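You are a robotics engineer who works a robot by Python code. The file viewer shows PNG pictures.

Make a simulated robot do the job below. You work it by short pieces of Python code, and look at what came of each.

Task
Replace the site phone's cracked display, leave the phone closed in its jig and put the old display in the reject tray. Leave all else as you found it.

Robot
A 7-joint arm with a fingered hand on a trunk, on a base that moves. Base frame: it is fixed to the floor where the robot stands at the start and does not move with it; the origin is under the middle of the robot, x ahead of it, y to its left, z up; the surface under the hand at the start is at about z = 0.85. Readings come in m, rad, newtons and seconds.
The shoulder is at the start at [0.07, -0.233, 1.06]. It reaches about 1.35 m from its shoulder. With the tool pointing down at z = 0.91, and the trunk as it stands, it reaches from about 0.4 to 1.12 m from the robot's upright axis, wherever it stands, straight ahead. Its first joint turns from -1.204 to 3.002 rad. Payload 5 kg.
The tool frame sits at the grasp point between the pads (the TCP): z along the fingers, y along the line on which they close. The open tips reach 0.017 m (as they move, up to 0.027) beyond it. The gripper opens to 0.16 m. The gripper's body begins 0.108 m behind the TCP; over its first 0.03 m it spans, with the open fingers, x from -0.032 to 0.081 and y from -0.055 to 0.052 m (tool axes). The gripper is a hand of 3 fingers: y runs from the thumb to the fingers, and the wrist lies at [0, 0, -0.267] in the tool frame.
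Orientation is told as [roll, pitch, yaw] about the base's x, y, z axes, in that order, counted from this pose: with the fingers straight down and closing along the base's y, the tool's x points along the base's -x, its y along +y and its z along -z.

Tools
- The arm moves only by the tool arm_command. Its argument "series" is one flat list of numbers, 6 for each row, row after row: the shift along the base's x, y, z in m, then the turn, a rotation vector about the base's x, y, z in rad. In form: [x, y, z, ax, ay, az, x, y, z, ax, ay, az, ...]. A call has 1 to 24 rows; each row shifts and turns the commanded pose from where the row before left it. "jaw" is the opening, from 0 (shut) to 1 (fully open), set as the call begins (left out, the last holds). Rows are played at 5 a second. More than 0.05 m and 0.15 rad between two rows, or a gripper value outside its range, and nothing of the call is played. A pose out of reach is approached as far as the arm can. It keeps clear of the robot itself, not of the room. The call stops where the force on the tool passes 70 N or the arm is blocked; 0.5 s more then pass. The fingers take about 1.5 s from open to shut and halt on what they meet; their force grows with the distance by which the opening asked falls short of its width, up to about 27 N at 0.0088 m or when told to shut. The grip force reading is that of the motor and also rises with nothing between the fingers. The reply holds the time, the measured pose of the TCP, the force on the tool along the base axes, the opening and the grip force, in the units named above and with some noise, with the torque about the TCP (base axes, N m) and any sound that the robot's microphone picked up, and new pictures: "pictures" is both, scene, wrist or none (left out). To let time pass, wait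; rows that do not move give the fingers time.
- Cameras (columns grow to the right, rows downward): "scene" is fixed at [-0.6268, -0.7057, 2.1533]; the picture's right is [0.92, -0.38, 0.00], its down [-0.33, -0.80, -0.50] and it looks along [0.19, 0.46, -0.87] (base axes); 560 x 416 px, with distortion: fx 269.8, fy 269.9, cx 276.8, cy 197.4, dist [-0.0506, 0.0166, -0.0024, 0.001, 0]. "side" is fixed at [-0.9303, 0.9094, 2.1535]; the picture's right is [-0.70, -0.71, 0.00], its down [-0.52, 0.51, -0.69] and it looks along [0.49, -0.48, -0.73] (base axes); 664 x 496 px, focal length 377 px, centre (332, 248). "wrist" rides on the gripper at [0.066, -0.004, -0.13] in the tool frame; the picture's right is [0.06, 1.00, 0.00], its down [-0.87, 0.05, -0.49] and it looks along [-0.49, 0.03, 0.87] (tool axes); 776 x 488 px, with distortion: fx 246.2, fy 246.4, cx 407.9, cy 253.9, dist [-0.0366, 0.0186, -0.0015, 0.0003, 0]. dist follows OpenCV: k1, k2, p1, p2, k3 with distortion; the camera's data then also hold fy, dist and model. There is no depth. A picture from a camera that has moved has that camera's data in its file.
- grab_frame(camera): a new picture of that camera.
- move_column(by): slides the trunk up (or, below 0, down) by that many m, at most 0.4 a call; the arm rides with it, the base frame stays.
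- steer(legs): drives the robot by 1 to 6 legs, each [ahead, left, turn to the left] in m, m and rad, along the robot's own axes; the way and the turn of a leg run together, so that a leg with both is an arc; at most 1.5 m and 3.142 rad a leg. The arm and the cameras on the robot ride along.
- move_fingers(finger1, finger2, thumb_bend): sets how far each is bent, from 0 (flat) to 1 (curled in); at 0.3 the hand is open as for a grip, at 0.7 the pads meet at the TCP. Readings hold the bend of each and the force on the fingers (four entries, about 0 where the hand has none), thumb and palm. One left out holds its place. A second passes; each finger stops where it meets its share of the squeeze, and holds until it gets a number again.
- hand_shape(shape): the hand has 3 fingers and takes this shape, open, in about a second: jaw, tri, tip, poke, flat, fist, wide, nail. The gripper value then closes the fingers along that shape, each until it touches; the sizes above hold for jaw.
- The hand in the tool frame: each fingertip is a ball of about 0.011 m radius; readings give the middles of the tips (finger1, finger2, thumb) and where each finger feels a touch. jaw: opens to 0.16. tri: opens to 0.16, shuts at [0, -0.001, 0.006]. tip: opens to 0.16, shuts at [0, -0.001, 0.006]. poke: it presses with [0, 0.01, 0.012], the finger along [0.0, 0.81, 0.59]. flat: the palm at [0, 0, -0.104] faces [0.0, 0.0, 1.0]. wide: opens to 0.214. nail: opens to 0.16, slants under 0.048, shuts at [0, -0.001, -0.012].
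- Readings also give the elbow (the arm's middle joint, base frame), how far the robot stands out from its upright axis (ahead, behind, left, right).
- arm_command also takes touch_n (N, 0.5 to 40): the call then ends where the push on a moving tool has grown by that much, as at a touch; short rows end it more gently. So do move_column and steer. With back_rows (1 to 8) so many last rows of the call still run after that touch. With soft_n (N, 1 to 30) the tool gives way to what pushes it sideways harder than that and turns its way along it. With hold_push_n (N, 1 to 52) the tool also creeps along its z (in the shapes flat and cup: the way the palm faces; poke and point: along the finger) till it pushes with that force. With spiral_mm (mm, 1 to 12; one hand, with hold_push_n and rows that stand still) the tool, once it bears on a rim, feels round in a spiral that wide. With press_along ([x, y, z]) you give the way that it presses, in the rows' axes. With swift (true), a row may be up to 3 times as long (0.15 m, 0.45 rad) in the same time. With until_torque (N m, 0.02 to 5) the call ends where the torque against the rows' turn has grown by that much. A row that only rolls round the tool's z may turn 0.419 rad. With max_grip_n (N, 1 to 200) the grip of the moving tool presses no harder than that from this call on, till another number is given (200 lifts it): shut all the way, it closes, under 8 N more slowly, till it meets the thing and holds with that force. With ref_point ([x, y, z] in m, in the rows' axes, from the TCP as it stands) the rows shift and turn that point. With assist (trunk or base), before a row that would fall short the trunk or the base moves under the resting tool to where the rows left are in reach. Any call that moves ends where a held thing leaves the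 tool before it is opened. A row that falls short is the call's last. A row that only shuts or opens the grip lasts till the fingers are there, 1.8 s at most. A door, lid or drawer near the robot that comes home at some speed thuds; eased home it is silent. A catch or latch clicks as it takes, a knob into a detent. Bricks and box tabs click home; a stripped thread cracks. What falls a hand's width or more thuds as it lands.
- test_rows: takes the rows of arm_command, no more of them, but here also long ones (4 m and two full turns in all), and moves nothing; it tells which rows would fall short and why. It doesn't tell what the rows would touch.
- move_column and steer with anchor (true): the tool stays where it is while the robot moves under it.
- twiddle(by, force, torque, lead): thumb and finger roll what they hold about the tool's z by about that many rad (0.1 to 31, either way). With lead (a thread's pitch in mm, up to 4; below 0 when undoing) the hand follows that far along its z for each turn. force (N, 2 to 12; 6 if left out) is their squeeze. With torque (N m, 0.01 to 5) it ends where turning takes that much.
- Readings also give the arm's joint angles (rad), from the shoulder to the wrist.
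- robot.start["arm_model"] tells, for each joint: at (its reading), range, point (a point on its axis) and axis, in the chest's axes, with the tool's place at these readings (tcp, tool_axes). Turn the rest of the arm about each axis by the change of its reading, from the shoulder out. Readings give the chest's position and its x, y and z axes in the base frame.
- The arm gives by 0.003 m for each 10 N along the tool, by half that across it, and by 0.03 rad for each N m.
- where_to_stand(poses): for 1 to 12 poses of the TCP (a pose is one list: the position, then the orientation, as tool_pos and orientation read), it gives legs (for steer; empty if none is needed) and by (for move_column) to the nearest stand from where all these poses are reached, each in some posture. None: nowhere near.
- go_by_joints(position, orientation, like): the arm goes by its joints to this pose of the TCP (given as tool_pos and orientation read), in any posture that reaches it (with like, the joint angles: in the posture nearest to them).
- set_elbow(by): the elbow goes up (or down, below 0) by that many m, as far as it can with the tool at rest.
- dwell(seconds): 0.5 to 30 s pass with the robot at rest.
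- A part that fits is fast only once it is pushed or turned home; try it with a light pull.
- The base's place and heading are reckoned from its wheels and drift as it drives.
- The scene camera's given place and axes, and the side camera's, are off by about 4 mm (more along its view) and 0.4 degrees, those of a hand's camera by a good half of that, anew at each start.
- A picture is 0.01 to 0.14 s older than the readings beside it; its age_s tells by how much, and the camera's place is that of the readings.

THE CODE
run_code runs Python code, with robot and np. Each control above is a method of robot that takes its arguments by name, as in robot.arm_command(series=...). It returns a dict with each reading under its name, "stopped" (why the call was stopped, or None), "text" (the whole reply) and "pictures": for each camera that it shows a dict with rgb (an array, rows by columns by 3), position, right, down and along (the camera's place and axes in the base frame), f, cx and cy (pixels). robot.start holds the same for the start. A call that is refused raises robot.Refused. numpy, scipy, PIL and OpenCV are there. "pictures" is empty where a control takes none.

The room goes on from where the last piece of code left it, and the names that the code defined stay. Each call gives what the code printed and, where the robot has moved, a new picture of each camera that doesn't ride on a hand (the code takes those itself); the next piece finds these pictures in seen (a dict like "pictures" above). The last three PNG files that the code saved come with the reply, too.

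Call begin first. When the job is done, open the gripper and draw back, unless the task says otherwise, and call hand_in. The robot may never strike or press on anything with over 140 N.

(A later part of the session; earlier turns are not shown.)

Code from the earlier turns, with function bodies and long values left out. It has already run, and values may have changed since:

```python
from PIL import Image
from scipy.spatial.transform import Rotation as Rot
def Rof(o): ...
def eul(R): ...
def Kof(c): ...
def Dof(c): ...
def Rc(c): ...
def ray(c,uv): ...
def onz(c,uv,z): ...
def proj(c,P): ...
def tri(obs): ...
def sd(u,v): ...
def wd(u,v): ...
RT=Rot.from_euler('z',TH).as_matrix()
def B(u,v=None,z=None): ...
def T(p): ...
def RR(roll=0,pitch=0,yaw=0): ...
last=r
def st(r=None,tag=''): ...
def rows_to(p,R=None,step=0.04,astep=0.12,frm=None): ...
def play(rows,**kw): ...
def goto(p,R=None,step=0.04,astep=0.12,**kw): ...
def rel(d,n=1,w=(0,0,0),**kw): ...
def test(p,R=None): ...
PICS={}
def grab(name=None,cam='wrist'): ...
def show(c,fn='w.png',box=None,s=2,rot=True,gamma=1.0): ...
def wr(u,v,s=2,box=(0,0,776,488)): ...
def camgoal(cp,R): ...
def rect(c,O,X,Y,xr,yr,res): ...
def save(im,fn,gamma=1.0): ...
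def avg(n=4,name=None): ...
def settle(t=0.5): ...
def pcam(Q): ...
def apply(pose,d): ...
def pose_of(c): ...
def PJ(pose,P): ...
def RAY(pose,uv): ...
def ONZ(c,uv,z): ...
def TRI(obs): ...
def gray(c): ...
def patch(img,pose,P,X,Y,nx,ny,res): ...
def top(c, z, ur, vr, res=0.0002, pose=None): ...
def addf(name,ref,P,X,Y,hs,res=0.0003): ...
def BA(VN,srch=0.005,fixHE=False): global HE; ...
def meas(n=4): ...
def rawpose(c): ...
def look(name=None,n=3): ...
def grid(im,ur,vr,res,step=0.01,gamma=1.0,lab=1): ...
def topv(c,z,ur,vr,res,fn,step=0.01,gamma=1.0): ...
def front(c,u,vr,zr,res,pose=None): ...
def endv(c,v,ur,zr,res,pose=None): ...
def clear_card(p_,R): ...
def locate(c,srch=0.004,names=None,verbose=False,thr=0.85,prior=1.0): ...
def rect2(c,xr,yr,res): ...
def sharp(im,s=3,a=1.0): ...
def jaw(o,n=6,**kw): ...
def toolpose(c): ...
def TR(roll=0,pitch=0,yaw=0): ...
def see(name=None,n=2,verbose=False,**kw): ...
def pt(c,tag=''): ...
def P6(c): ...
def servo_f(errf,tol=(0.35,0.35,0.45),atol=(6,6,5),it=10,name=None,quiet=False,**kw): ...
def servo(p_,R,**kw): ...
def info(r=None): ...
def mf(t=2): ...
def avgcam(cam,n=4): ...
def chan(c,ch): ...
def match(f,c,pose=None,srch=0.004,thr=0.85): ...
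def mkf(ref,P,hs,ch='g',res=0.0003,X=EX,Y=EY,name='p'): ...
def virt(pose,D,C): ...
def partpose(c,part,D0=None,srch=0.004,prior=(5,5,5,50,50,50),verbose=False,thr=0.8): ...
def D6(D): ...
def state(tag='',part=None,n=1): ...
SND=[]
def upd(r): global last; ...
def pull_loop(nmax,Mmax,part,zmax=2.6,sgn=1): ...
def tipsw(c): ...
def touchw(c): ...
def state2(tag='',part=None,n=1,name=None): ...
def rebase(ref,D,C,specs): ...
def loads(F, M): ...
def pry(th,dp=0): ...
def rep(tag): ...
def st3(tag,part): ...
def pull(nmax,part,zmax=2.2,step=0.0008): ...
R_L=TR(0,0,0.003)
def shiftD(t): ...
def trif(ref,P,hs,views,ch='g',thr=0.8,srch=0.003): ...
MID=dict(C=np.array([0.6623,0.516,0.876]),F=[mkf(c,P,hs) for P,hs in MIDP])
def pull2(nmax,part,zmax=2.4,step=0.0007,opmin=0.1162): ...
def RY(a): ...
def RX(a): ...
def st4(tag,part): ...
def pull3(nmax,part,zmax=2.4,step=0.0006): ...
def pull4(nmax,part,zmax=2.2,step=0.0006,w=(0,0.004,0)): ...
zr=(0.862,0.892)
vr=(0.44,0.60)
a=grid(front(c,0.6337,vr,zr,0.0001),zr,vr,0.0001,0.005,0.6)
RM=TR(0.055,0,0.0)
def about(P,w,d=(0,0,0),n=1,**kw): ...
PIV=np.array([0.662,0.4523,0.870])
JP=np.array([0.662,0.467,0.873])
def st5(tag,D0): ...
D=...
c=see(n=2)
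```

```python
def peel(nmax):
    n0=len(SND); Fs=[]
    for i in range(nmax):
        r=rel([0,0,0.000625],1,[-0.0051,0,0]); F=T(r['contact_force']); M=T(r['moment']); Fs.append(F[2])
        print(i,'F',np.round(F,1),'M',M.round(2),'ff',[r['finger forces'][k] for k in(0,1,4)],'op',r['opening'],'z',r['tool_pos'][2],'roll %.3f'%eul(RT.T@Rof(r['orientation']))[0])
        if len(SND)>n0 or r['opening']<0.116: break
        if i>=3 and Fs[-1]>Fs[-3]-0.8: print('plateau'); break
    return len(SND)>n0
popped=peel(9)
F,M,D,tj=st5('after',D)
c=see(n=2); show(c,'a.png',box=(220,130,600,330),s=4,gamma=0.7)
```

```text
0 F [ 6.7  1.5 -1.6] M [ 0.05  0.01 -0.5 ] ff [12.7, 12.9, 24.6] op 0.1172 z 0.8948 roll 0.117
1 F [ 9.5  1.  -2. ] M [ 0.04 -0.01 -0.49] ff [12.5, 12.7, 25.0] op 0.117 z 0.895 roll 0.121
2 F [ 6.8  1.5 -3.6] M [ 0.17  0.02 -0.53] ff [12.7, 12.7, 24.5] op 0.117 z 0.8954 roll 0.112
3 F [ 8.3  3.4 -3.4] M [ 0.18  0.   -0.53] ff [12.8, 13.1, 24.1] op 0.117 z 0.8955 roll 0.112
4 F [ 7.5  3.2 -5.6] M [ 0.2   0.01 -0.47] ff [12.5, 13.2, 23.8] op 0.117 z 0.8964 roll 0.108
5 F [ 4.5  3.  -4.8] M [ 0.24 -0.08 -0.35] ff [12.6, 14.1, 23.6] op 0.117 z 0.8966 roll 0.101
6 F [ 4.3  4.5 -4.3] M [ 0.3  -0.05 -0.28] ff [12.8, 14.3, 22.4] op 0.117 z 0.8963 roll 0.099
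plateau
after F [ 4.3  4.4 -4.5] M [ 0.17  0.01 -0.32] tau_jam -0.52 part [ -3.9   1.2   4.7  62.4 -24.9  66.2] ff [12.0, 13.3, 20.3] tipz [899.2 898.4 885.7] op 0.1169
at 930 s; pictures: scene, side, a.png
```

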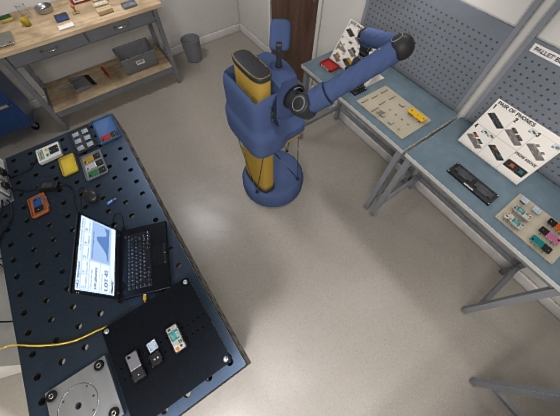

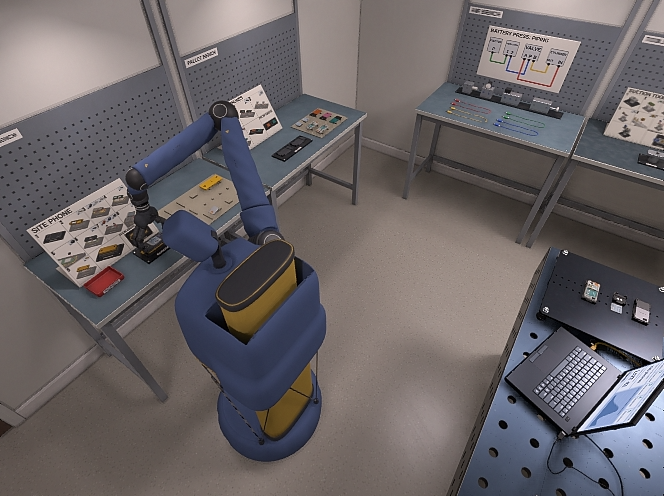

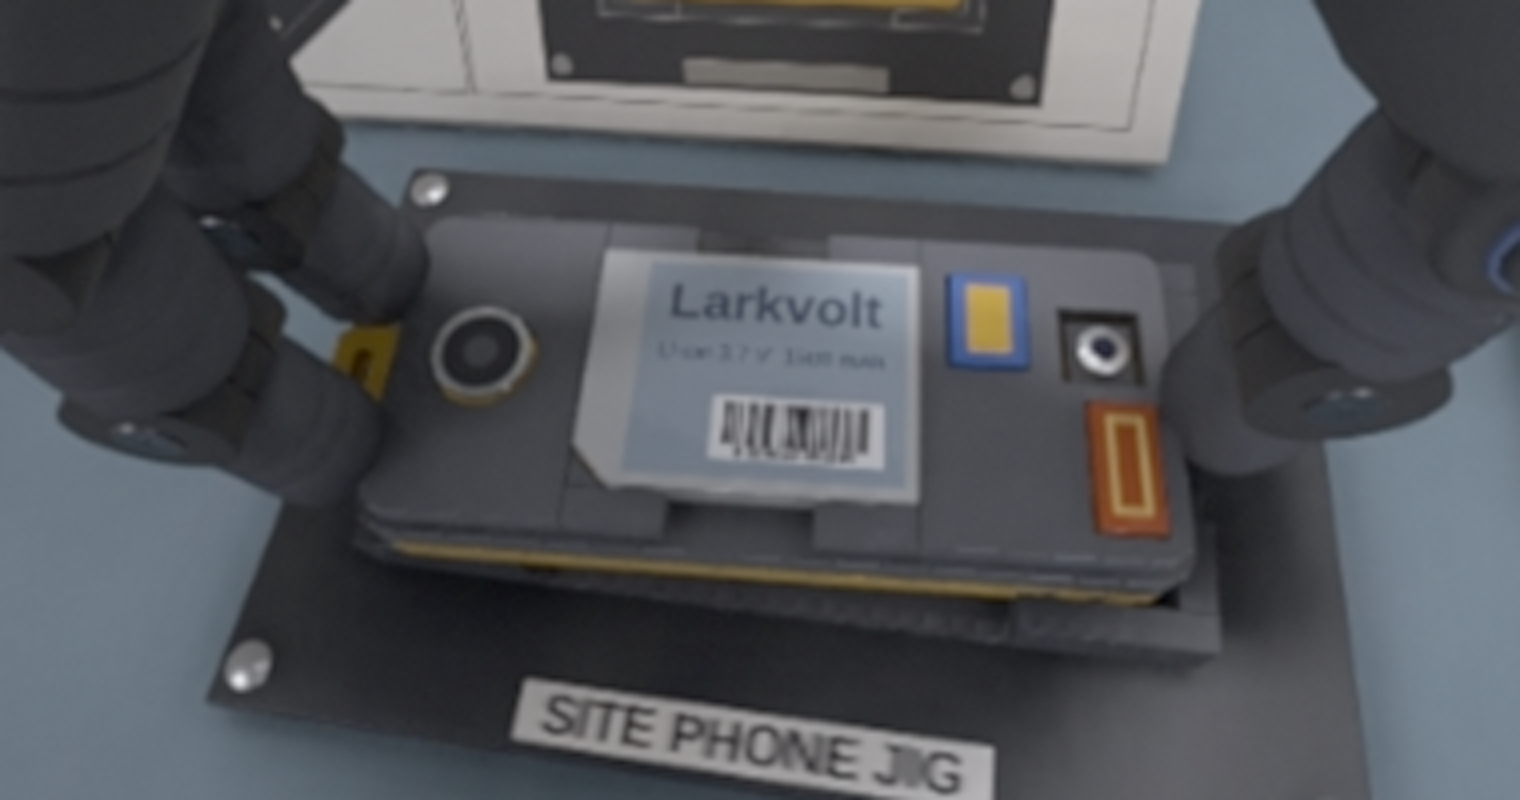

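```python
F,M,c=state2('now',None,2); print(last['fingertips'])
about(JP,[0,0,0.008],n=1); F,M,D,tj=st5('tw',D)
for i in range(4):
    r=rel([0,0,0.000625],1,[-0.0051,0,0]); F,M,D,tj=st5('up',D); print('    ',last['fingertips'][2],last['touch'][2],' thumb rel z',round(tipsw(see(n=1))[2,2]-(D6(D)[2]-0.0727*D6(D)[3]),1))
    if len(SND) and SND[-1][0]>925: break
    if last['opening']<0.1155 or D6(D)[2]-0.0637*D6(D)[3]>2.2: break
```

```text
now F [2.8 3.6 2.6] M [-0.12 -0.07 -0.33] tool [658.  515.7 899.1] [ 0.088 -0.     0.079] part  ff [11.7, 12.4, 19.6] 
      tips [[637.7, 584.0, 900.3], [668.1, 586.6, 899.5], [662.5, 444.7, 887.7]] touch [[637.9, 576.1, 897.7], [668.0, 579.2, 897.4], [662.6, 453.1, 885.3]]
[[0.0149, 0.0694, 0.0058], [-0.0156, 0.0695, 0.0066], [0.0011, -0.072, 0.006]]
tw F [3.4 3.4 1.1] M [-0.09 -0.05 -0.37] tau_jam -0.53 part [ -4.    1.3   5.1  77.1 -31.2  70.2] ff [11.5, 12.0, 19.7] tipz [900.3 899.6 887.7] op 0.1163
up F [3.9 3.7 0.8] M [-0.02 -0.1  -0.3 ] tau_jam -0.48 part [ -4.    1.3   4.8  74.1 -31.3  71. ] ff [11.5, 12.0, 19.7] tipz [899.9 899.  888. ] op 0.1158
     [0.0011, -0.072, 0.006] [0.0002, -0.0644, 0.0081]  thumb rel z 888.6
up F [ 4.2  2.8 -1. ] M [ 0.04 -0.08 -0.33] tau_jam -0.53 part [ -4.1   1.3   5.   78.3 -32.   72.1] ff [10.9, 11.3, 19.8] tipz [900.4 899.6 890.1] op 0.116
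     [-0.0007, -0.0708, 0.0043] [-0.0003, -0.0628, 0.0081]  thumb rel z 890.8
up F [ 4.3  3.7 -3.2] M [ 0.18 -0.04 -0.32] tau_jam -0.52 part [ -4.1   1.3   5.2  79.6 -31.6  72.6] ff [11.4, 11.6, 19.0] tipz [900.6 899.8 891.1] op 0.1159
     [-0.0007, -0.0708, 0.0043] [0.0007, -0.0632, 0.0078]  thumb rel z 891.7
up F [ 4.3  3.4 -3.2] M [ 0.2  -0.03 -0.28] tau_jam -0.48 part [ -4.2   1.3   5.3  79.4 -31.6  72.4] ff [11.3, 11.5, 19.1] tipz [900.6 899.9 891.1] op 0.1159
     [-0.0007, -0.0708, 0.0043] [0.0001, -0.0632, 0.0087]  thumb rel z 891.6
at 940 s; pictures: scene, side
```

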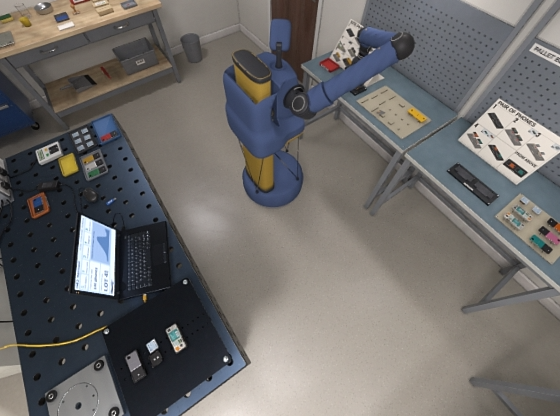

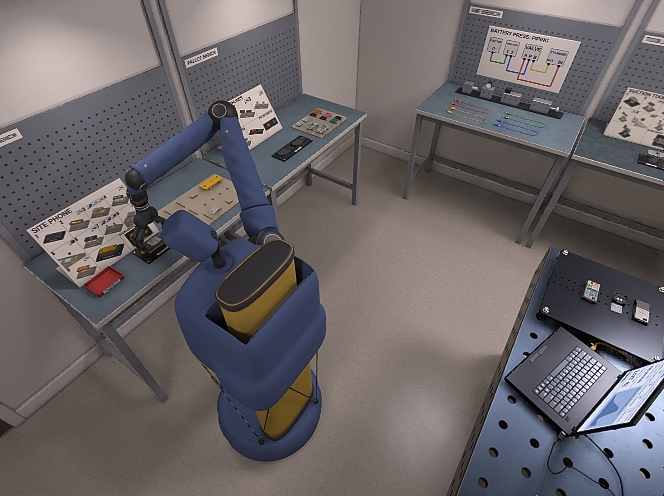

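```python
rel([0,0,-0.00125],2,[0.0102,0,0]); F,M,D,tj=st5('down',D)
def Dcorr(c,D,C,goal=(np.eye(3),np.zeros(3))):
    # tool shift and turn that take the held part from D to goal
    Rt,p_=toolpose(c); Rm=goal[0]@D[0].T
    pn=Rm@(p_-C-D[1])+C+goal[1]
    return pn-p_,Rot.from_matrix(Rm).as_rotvec()
for i in range(3):
    about(JP,[0,0,-0.03],d=(0,-0.0003,0),n=3); F,M,D,tj=st5('untw',D)
```

```text
down F [4.6 2.1 1.2] M [-0.06 -0.04 -0.27] tau_jam -0.49 part [ -4.1   1.4   5.1  76.9 -37.3  71.9] ff [10.9, 11.6, 21.0] tipz [900.6 899.7 890.6] op 0.1159
untw F [1.9 1.7 0.4] M [-0.05 -0.07 -0.04] tau_jam -0.13 part [ -3.2   1.    4.6  71.8 -23.2  53.7] ff [10.9, 11.0, 20.4] tipz [899.8 899.  890.5] op 0.1159
untw F [ 1.3  0.7 -0.9] M [ 0.02 -0.    0.02] tau_jam -0.04 part [ -2.3   0.5   4.6  74.7 -15.4  30.8] ff [10.6, 10.5, 20.0] tipz [900.  899.1 890.5] op 0.1157
untw F [ 0.1  1.5 -1.5] M [ 0.05  0.02 -0.05] tau_jam -0.06 part [ -0.8  -0.3   5.   78.  -11.6  -0.7] ff [10.7, 10.7, 19.1] tipz [900.8 899.8 890.9] op 0.1157
at 948 s; pictures: scene, side
```

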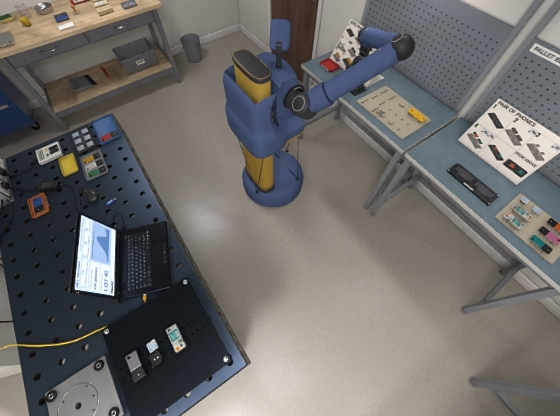

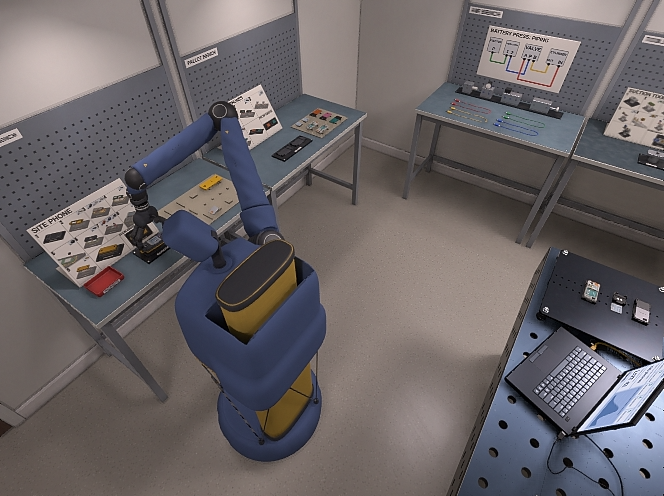

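```python
rel([0.0007,0.0008,0]); 
for i in range(3):
    about(PIV,[-0.026,0,0],n=3); F,M,D,tj=st5('lower',D)
    if F[2]>4: break
```

```text
lower F [-0.4 -0.1 -1.5] M [-0.03  0.03 -0.05] tau_jam -0.03 part [ 0.1 -0.   3.  48.  -5.2 -1.3] ff [10.0, 10.3, 20.0] tipz [897.  896.1 891.1] op 0.1157
lower F [-0.2 -0.1 -1.2] M [-0.06  0.07  0.01] tau_jam 0.02 part [-0.2  0.2  1.4 25.8 -1.9 -0.4] ff [9.8, 10.2, 19.8] tipz [893.8 892.8 891. ] op 0.1157
lower F [ 0.6 -0.  -0.8] M [ 0.02  0.02 -0.05] tau_jam -0.08 part [-0.9  0.1 -0.   0.8  0.8 -3.9] ff [9.8, 10.3, 19.8] tipz [890.6 889.6 891.5] op 0.1157
at 954 s; pictures: scene, side
```

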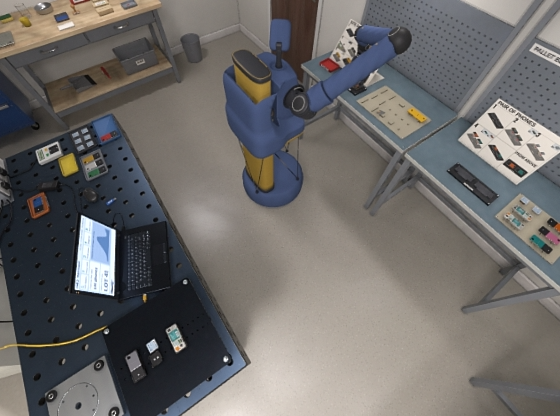

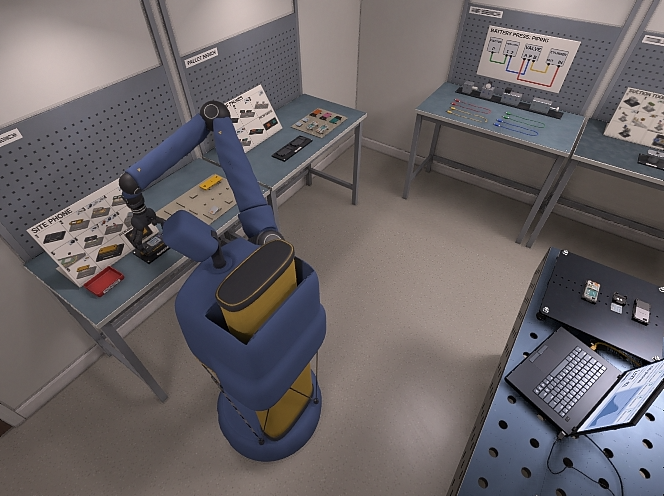

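```python
jaw(0.14); rel([0,0,0.002])
RM=TR(0.06,0,0.0)
c=servo([0.6620,0.5152,0.8893],RM,quiet=True,tol=(.4,.5,.35),atol=(4,6,6)); F,M,c=state2('open',MID,2)
jaw(0.107,10,max_grip_n=200); F,M,c=state2('grip',MID,2); print(last['opening'],last['grasp_force'])
D=partpose(c,MID)
for i in range(5):
    d=D6(D)
    if d[3]>53: break
    about(PIV,[min(0.03,(58-d[3])*1e-3+0.004),0,0],d=(0,0.0002,0),n=3); F,M,D,tj=st5('tilt',D)
```

```text
it 6 err mm [ 0.11 -0.13 -0.07] mrad [ 1.  -1.8  1.4] n 23 F [-0.2  0.5  0. ]
open F [-0.5  0.  -0.1] M [ 0.01 -0.    0.  ] tool [662.  514.9 889.1] [ 0.059  0.002 -0.001] part [-0.6  0.   0.  -5.1 -5.9 -4.4] ff [0.1, 0.0, 0.1] 
      tips [[647.0, 596.8, 888.6], [677.9, 594.8, 888.6], [662.2, 433.4, 880.7]] touch []
grip F [-0.3 -0.5  3.7] M [0.13 0.   0.04] tool [662.  515.  890.6] [ 0.063  0.001 -0.001] part [-0.6 -0.1  0.  -4.1 -4.2 -4.5] ff [12.7, 13.0, 25.2] 
      tips [[646.5, 585.6, 889.3], [676.9, 585.1, 888.4], [662.4, 443.1, 880.9]] touch [[647.2, 579.3, 887.3], [676.3, 578.7, 886.5], [661.7, 451.2, 881.4]]
0.1207 27.5
tilt F [-0.   0.7  1.4] M [-0.15  0.02  0.  ] tau_jam 0.00 part [-0.6 -0.1  0.4  5.4 -6.5 -5.8] ff [12.7, 13.1, 24.5] tipz [891.  890.  881.5] op 0.1205
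tilt F [-0.1  0.9  0.7] M [-0.13  0.02  0.  ] tau_jam 0.00 part [-0.5 -0.2  2.7 37.2 -7.8 -6.4] ff [12.5, 13.1, 24.9] tipz [895.4 894.6 881.7] op 0.1205
tilt F [-0.5  1.9  2.3] M [-0.19 -0.01  0.  ] tau_jam 0.03 part [ -0.4  -0.3   4.   62.2 -10.3  -7.8] ff [12.6, 13.4, 24.6] tipz [898.6 897.7 881. ] op 0.1205
at 975 s; pictures: scene, side
```

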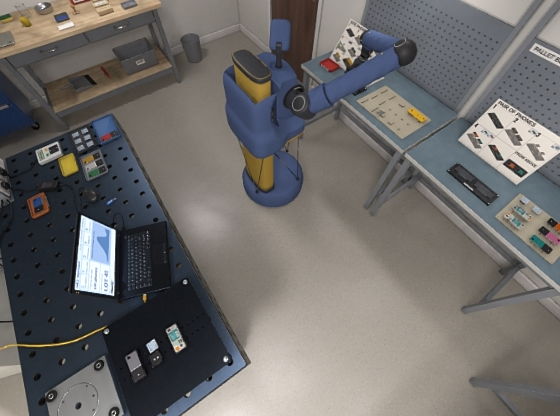

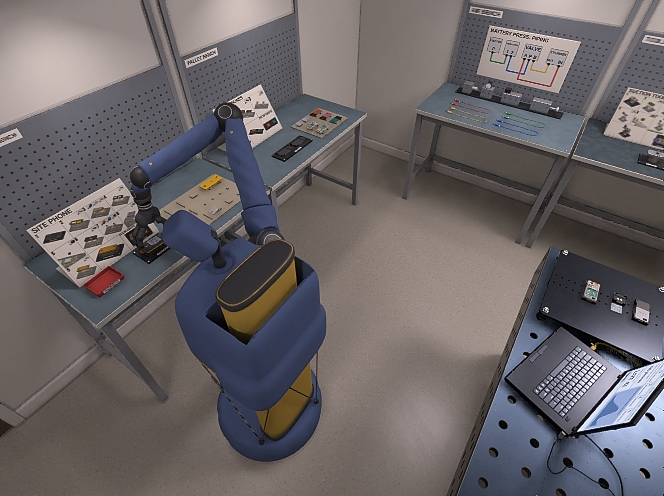

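```python
about(JP,[0,0,0.06],d=(0,0.0018,0),n=6); F,M,D,tj=st5('tw',(Rot.from_rotvec([0.06,-0.01,0.045]).as_matrix(),np.array([-0.0027,0.001,0.004])))
for i in range(5):
    if D is None or abs(tj)>0.8: break
    about(JP,[0,0,0.011],d=(0,0.0003,0),n=1); F,M,D,tj=st5('tw',D)
n0=len(SND)
if D is not None and abs(tj)>0.8:
    r=rel([-0.0003,0,0.00625],1,[-0.051,0,0.007]); info(); 
    F,M,D2,tj=st5('after',(Rot.from_rotvec([0.03,-0.02,0.065]).as_matrix(),np.array([-0.0035,0.0012,0.007])))
c=see(n=2); show(c,'a.png',box=(220,130,600,330),s=4,gamma=0.7)
```

```text
tw F [ 3.2 -0.   1.2] M [-0.19  0.01 -0.06] tau_jam -0.21 part [ -2.8   1.    3.9  60.5 -15.   49.4] ff [12.1, 12.5, 25.5] tipz [898.4 897.5 881.1] op 0.1204
tw F [ 3.6 -0.3  0.9] M [-0.14 -0.01 -0.26] tau_jam -0.43 part [ -2.8   1.    3.8  58.1 -18.7  51.7] ff [12.2, 12.6, 25.4] tipz [898.2 897.3 881.2] op 0.1202
tw F [ 5.2 -1.5  1.2] M [-0.19 -0.   -0.42] tau_jam -0.66 part [ -2.9   1.1   3.9  60.8 -16.4  53.5] ff [12.0, 11.9, 26.1] tipz [898.4 897.6 879.7] op 0.12
tw F [ 5.8 -1.4  0.7] M [-0.24  0.02 -0.65] tau_jam -0.92 part [ -3.    1.1   3.9  62.  -14.5  54.5] ff [11.6, 12.2, 26.2] tipz [898.5 897.9 879.7] op 0.1198
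  >> 983.0 ['heard: pop']
   F [ 0.   0.  -1.4] M [0.01 0.04 0.  ] op 0.1194 g 27.0 ff [11.8, 12.9, 0.1, 0.0, 24.5, 0.0] touch [[0.0155, 0.062, 0.0079], [-0.0152, 0.0618, 0.0082], [-0.0003, -0.064, 0.0061]] z 0.902  ['heard: pop']
after F [ 0.2 -0.1 -0.6] M [-0.02  0.01  0.02] tau_jam 0.01 part [-5.6  1.7  9.4 25.2 -5.3 90.1] ff [11.8, 12.9, 24.5] tipz [901.5 901.1 888.6] op 0.1194
at 985 s; pictures: scene, side, a.png
```

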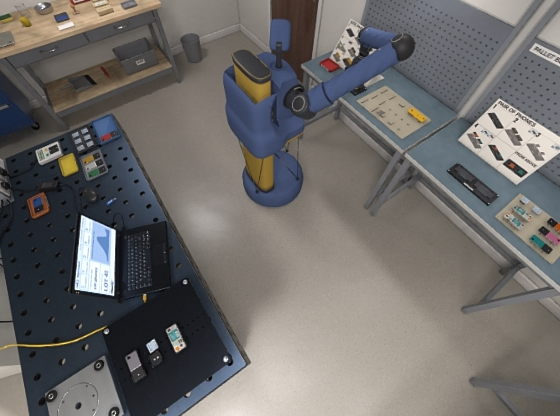

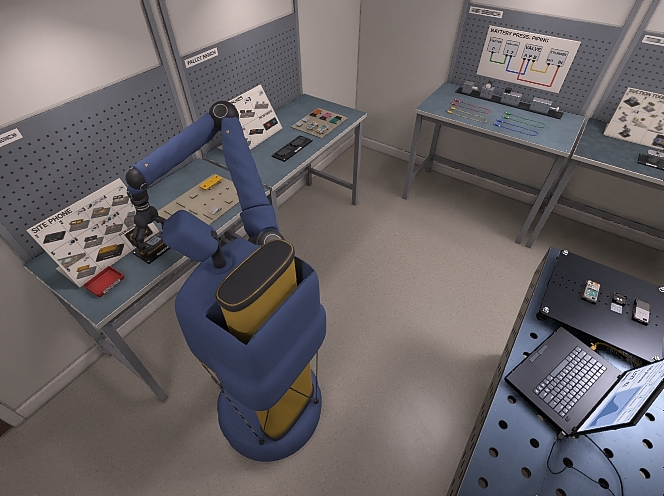

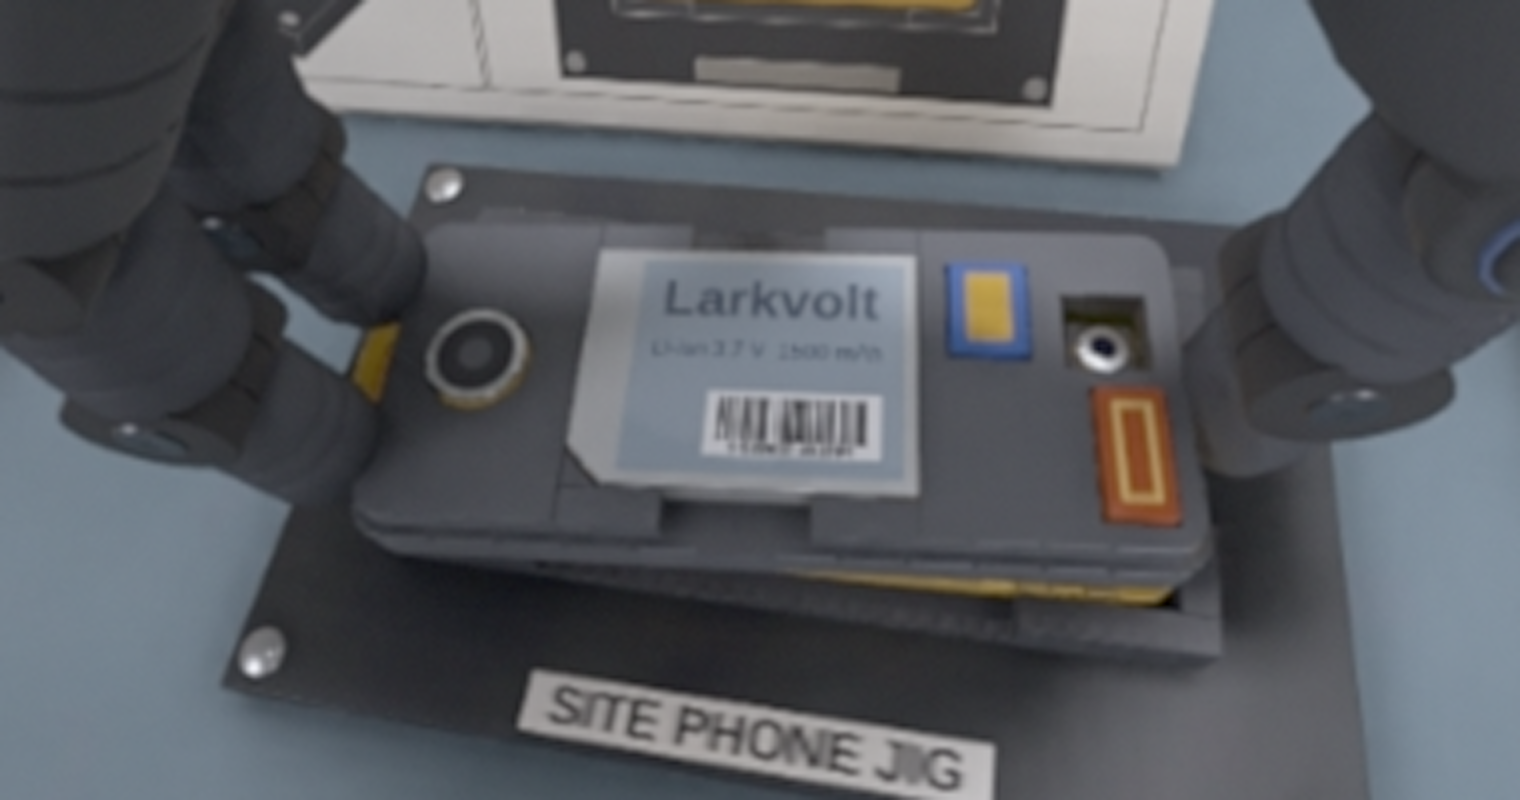

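```python
rel([0,0,0.010],10); print(mf(3)); rel([0,0,0.025],10)
rel([0.004,-0.001,0.01],8,[-0.025,0.005,-0.09]); print(mf(3)); info()
c=see('mid_hand',3); D=partpose(c,MID,shiftD([-0.001,0.001,0.054]),srch=0.006,verbose=True); pt(c)
show(c,'a.png',box=(220,60,600,330),s=4,gamma=0.7)
```

```text
[ 0.0078 -0.0118 -0.57  ]
[-0.0742  0.1375 -0.69  ]
   F [-0.6  0.1 -0.6] M [-0.02  0.04  0.01] op 0.1194 g 26.8 ff [11.7, 12.9, 0.0, 0.1, 24.5, 0.0] touch [[0.015, 0.062, 0.0082], [-0.0152, 0.0624, 0.0084], [-0.0008, -0.0642, 0.0063]] z 0.9454  
  part [-0.94 -0.24 53.56 -1.93  5.7   9.14] feat [0, 1, 2, 3, 4, 5, 6, 7, 8, 9] err [0.08 0.07 0.08 0.04 0.1  0.14 0.05 0.06 0.18 0.13] sd [0.09 0.03 0.1  3.32 4.73 1.45]
 vis [661.8  514.9  944.55] [ 0.0653  0.0104 -1.557 ] n 30 F [-0.   0.8 -0.8] M [ 0.01 -0.01 -0.01] op 0.1194 g 26.8 [11.7, 13.0, 0.0, 0.0, 24.5, 0.1]
at 998 s; pictures: scene, side, a.png
```

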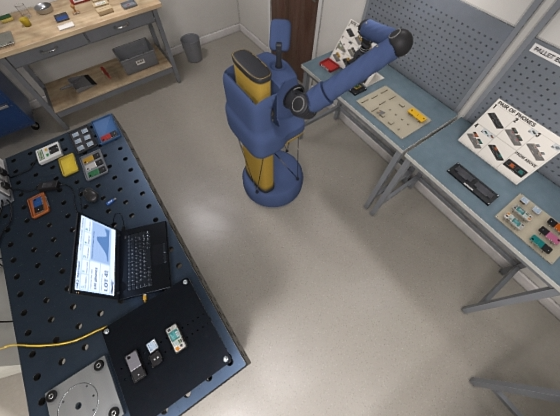

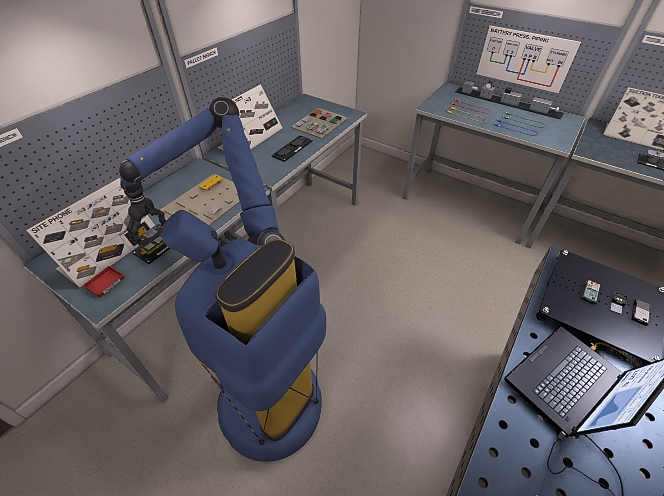

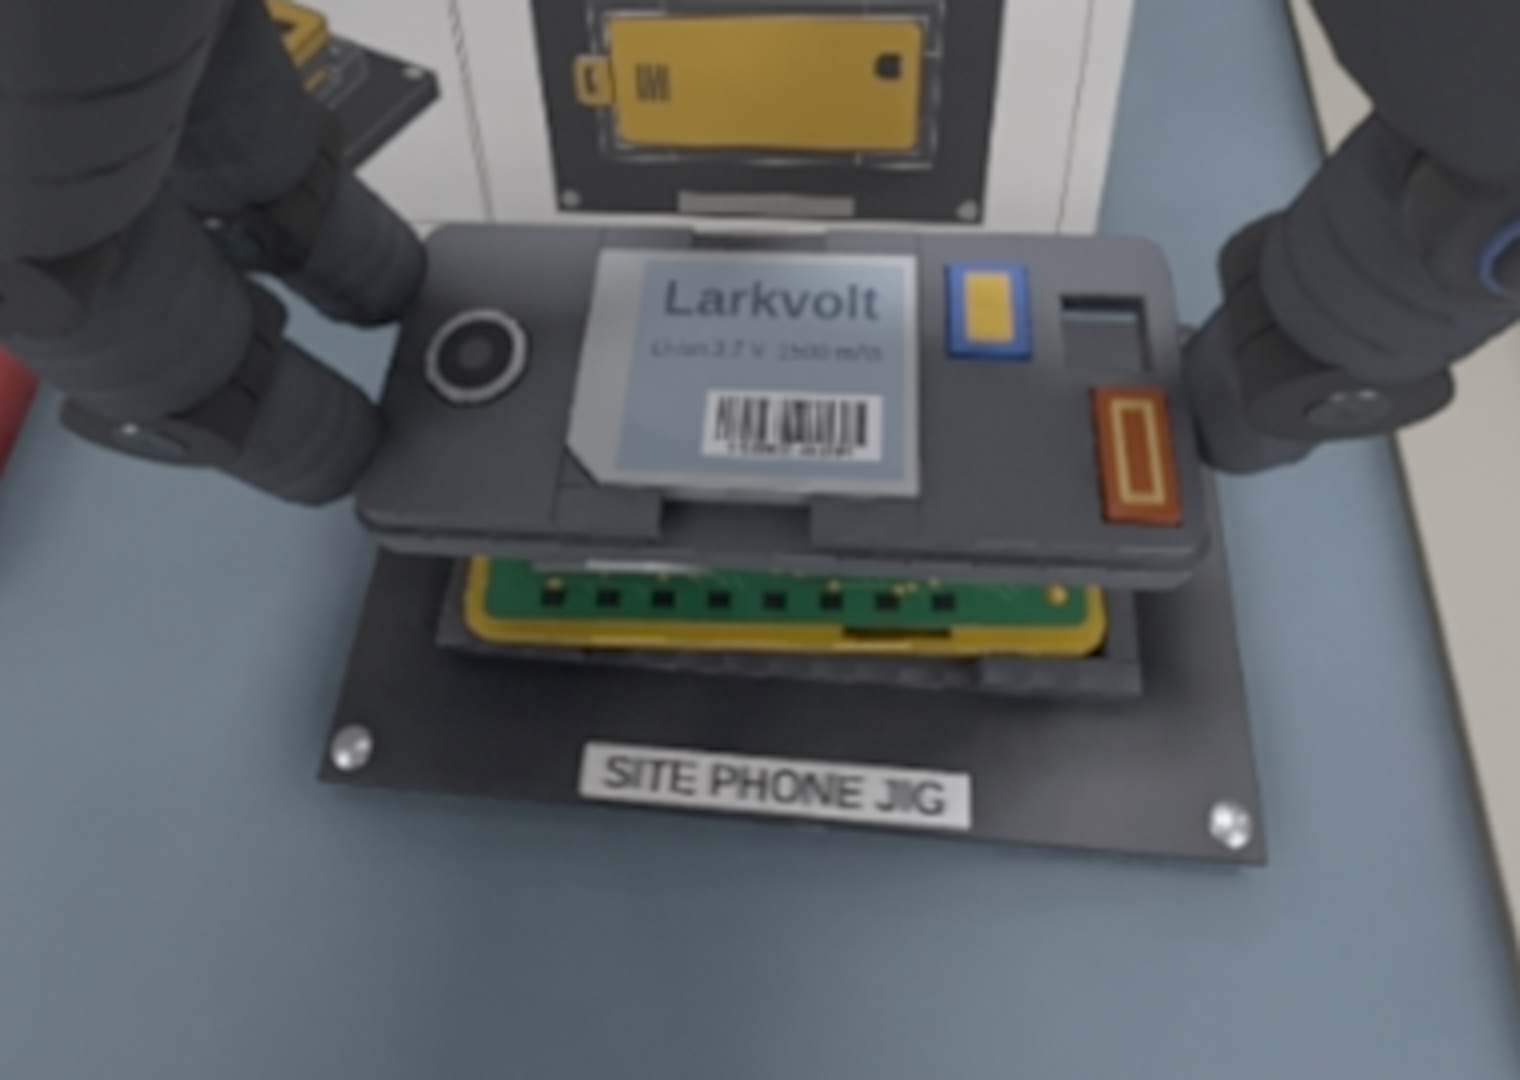

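```python
rel([0,-0.223,0],20); rel([0.142,0,0],14); st()
def heldservo(part,D,goal,**kw):
    st_={'D':D}
    def errf(c):
        Dn=partpose(c,part,st_['D'],srch=0.005)
        if Dn is None: raise RuntimeError('lost part')
        d,w=Dcorr(c,Dn,part['C'],goal); st_['D']=Dn; st_['n']=0
        return d,w
    c=servo_f(errf,**kw); return c,st_['D']
def inhand(c,part,D):
    # the part's pose in the tool frame
    Rt,p_=toolpose(c); return (Rt.T@D[0],Rt.T@(part['C']+D[1]-p_))
def guess(c,part,H):
    Rt,p_=toolpose(c); return (Rt@H[0],p_+Rt@H[1]-part['C'])
def toolfor(part,H,goal):
    Rt=goal[0]@H[0].T; return part['C']+goal[1]-Rt@H[1],Rt
H=inhand(PICS['mid_hand'],MID,D)
goal=shiftD([0.8035-0.6623,0.2915-0.516,-0.0115+0.012])
p_,R_=toolfor(MID,H,goal); print(p_,eul(R_))
servo(p_+[0,0,0.01],R_,tol=(1.2,1.2,2),atol=(7,7,8),it=3,quiet=True)
c=servo(p_,R_,tol=(1,1,1.5),atol=(7,7,8),it=4,quiet=True)
D=partpose(c,MID,guess(c,MID,H),verbose=True)
r=rel([0,0,-0.016],24,touch_n=2); info(); print(mf())
c=see('mid_down',2); pt(c); D=partpose(c,MID,guess(c,MID,H),verbose=True); show(c,'a.png',box=(220,60,600,330),s=4,gamma=0.7)
```

```text
t 1005.3 pos [0.8023 0.2935 0.9462] o [0.068 0.004 0.005] F [-0.4  0.3 -0.9] M [ 0.06  0.01 -0.04] op 0.1193 g 27.0 ff [11.6, 12.5, 0.0, 0.0, 24.4, 0.1]  
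[0.8039 0.2906 0.8915] [0.0671 0.0046 0.0047]
  it 2 err mm [ 0.98 -0.26 -1.06] mrad [-0.8  1.6 -1.1] n 4 F [-0.2  0.7 -0.9]
  it 1 err mm [-0.68  0.85 -0.81] mrad [ 0.3 -4.4 -2.4] n 1 F [ 1.  -0.5 -1.6]
  part [ 141.97 -225.4     1.08   -6.31   -3.63    2.07] feat [1, 2, 3, 4, 6, 7, 8, 9] err [0.04 0.5  0.09 0.05 0.15 0.06 0.16 0.09] sd [0.13 0.06 0.12 5.22 6.47 1.86]
   F [0.  1.7 2.1] M [ 0.01 -0.01 -0.02] op 0.1193 g 27.6 ff [11.6, 13.1, 0.0, 0.0, 24.0, 0.0] touch [[0.0157, 0.0622, 0.0077], [-0.0151, 0.0623, 0.0083], [0.0002, -0.0644, 0.0063]] z 0.8822 STOP stopped in row 16: the force on the tool changed by as much as was asked; the commanded pose now lies on the row's line, as far along as the tool got 
[0.0331 0.6667 1.16  ]
 vis [804.39 291.06 881.83] [ 0.067   0.0078 -1.562 ] n 1 F [-0.1  0.7  0.5] M [ 0.03 -0.02  0.  ] op 0.1193 g 26.8 [11.7, 12.9, 0.1, 0.1, 24.1, 0.0]
  part [ 141.94 -224.09   -9.31   -7.73  -13.88    3.28] feat [1, 2, 3, 4, 6, 7, 8, 9] err [0.03 0.49 0.11 0.02 0.19 0.04 0.17 0.1 ] sd [0.13 0.06 0.13 5.46 6.91 1.89]
at 1017 s; pictures: scene, side, a.png
```

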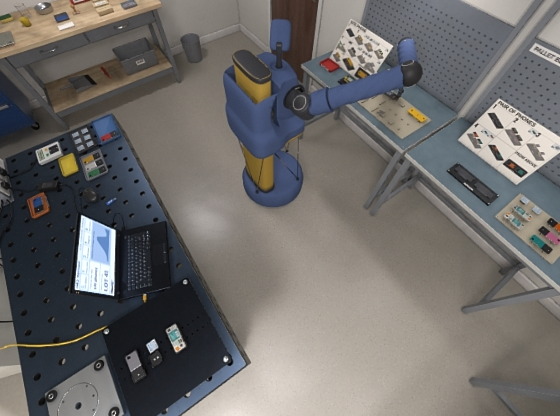

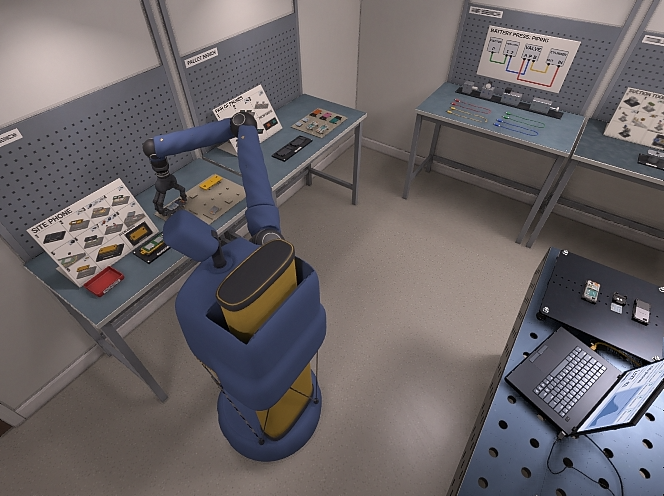

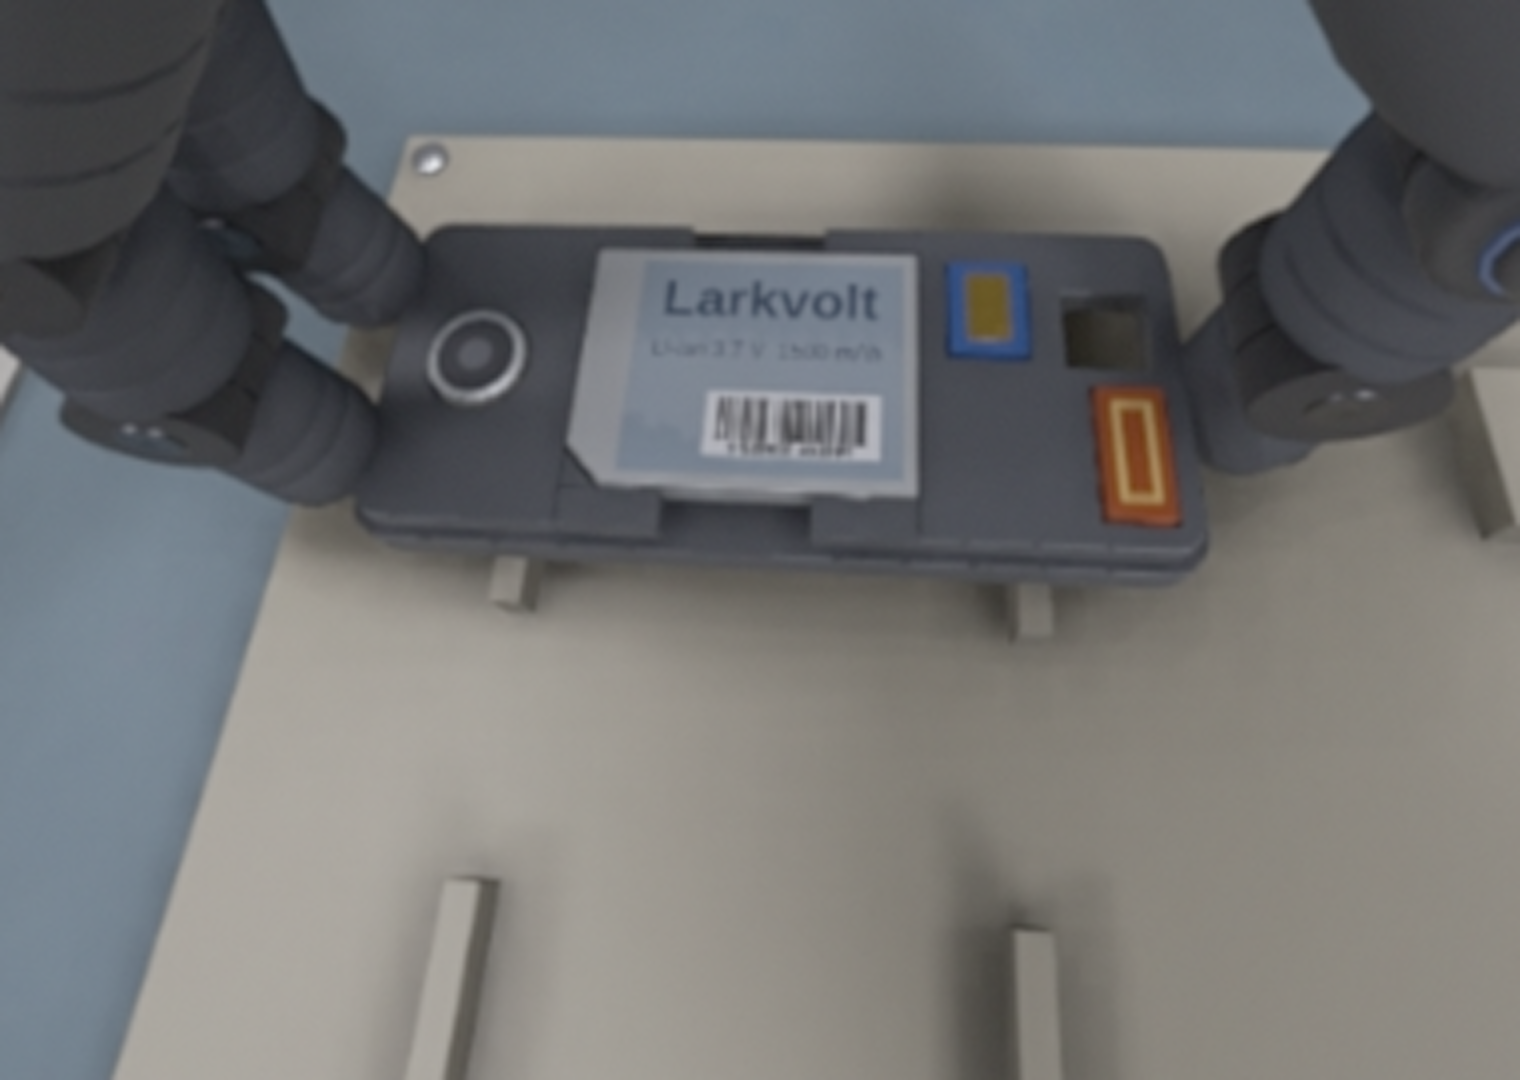

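```python
jaw(0.135); c=see('mid_rest',3); DM=partpose(c,MID,D,verbose=True)
rel([0,0,0.07],7); goto([0.67,0.29,0.97],RR(0,0,0)); upd(robot.hand_shape(shape='wide'))
for i,(p_,o) in enumerate([([0.69,0.516,0.92],(0,0,0)),([0.66,0.516,0.92],(0,-0.75,0)),([0.64,0.50,0.945],(0,0,0.8)),([0.645,0.50,0.935],(0,0,1.57)),([0.645,0.57,0.935],(0,0,1.57))]):
    goto(p_,RR(*o)); c=see(f'b{i}',4,verbose=True)
topv(PICS['b0'],0.880,(0.62,0.70),(0.445,0.60),0.0001,'a.png',0.005,0.7)
topv(PICS['b4'],0.880,(0.62,0.70),(0.445,0.60),0.0001,'b.png',0.005,0.7)
show(PICS['b1'],'c.png',box=(270,90,570,270),s=5,gamma=0.7)
```

```text
part [ 143.   -224.35   -9.32   -5.06   -9.7     1.59] feat [1, 2, 3, 4, 6, 7, 8, 9] err [0.05 0.55 0.14 0.04 0.09 0.03 0.2  0.09] sd [0.13 0.06 0.13 5.18 6.71 1.91]
loc n 31 med 0.21 d [-0.13 -0.55  0.6   0.06  0.51  0.06] sd [0.08 0.15 0.05 0.67 0.34 0.21] ['card', 'lab', 'sFL', 'sFR', 'sNL', 'sNR']
loc n 51 med 0.09 d [ 0.35  0.38 -0.21 -0.85  0.12  0.49] sd [0.11 0.15 0.1  0.55 0.38 0.21] ['card', 'lab', 'sFL', 'sFR']
loc n 28 med 0.14 d [-0.05 -1.1  -0.17  0.76  0.75  0.73] sd [0.19 0.18 0.09 0.67 0.77 0.33] ['card', 'lab', 'sFL', 'sFR', 'sNL', 'sNR']
loc n 26 med 0.29 d [ 0.05 -0.22  0.3  -0.16 -0.21 -0.84] sd [0.18 0.11 0.08 0.4  0.74 0.43] ['card', 'lab', 'sFL', 'sFR', 'sNL', 'sNR']
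loc n 26 med 0.16 d [ 0.72 -0.5   0.4   0.88  1.26  1.04] sd [0.11 0.12 0.08 0.36 0.57 0.41] ['card', 'lab', 'sFL', 'sNL']
at 1035 s; pictures: scene, side, a.png, b.png, c.png
```

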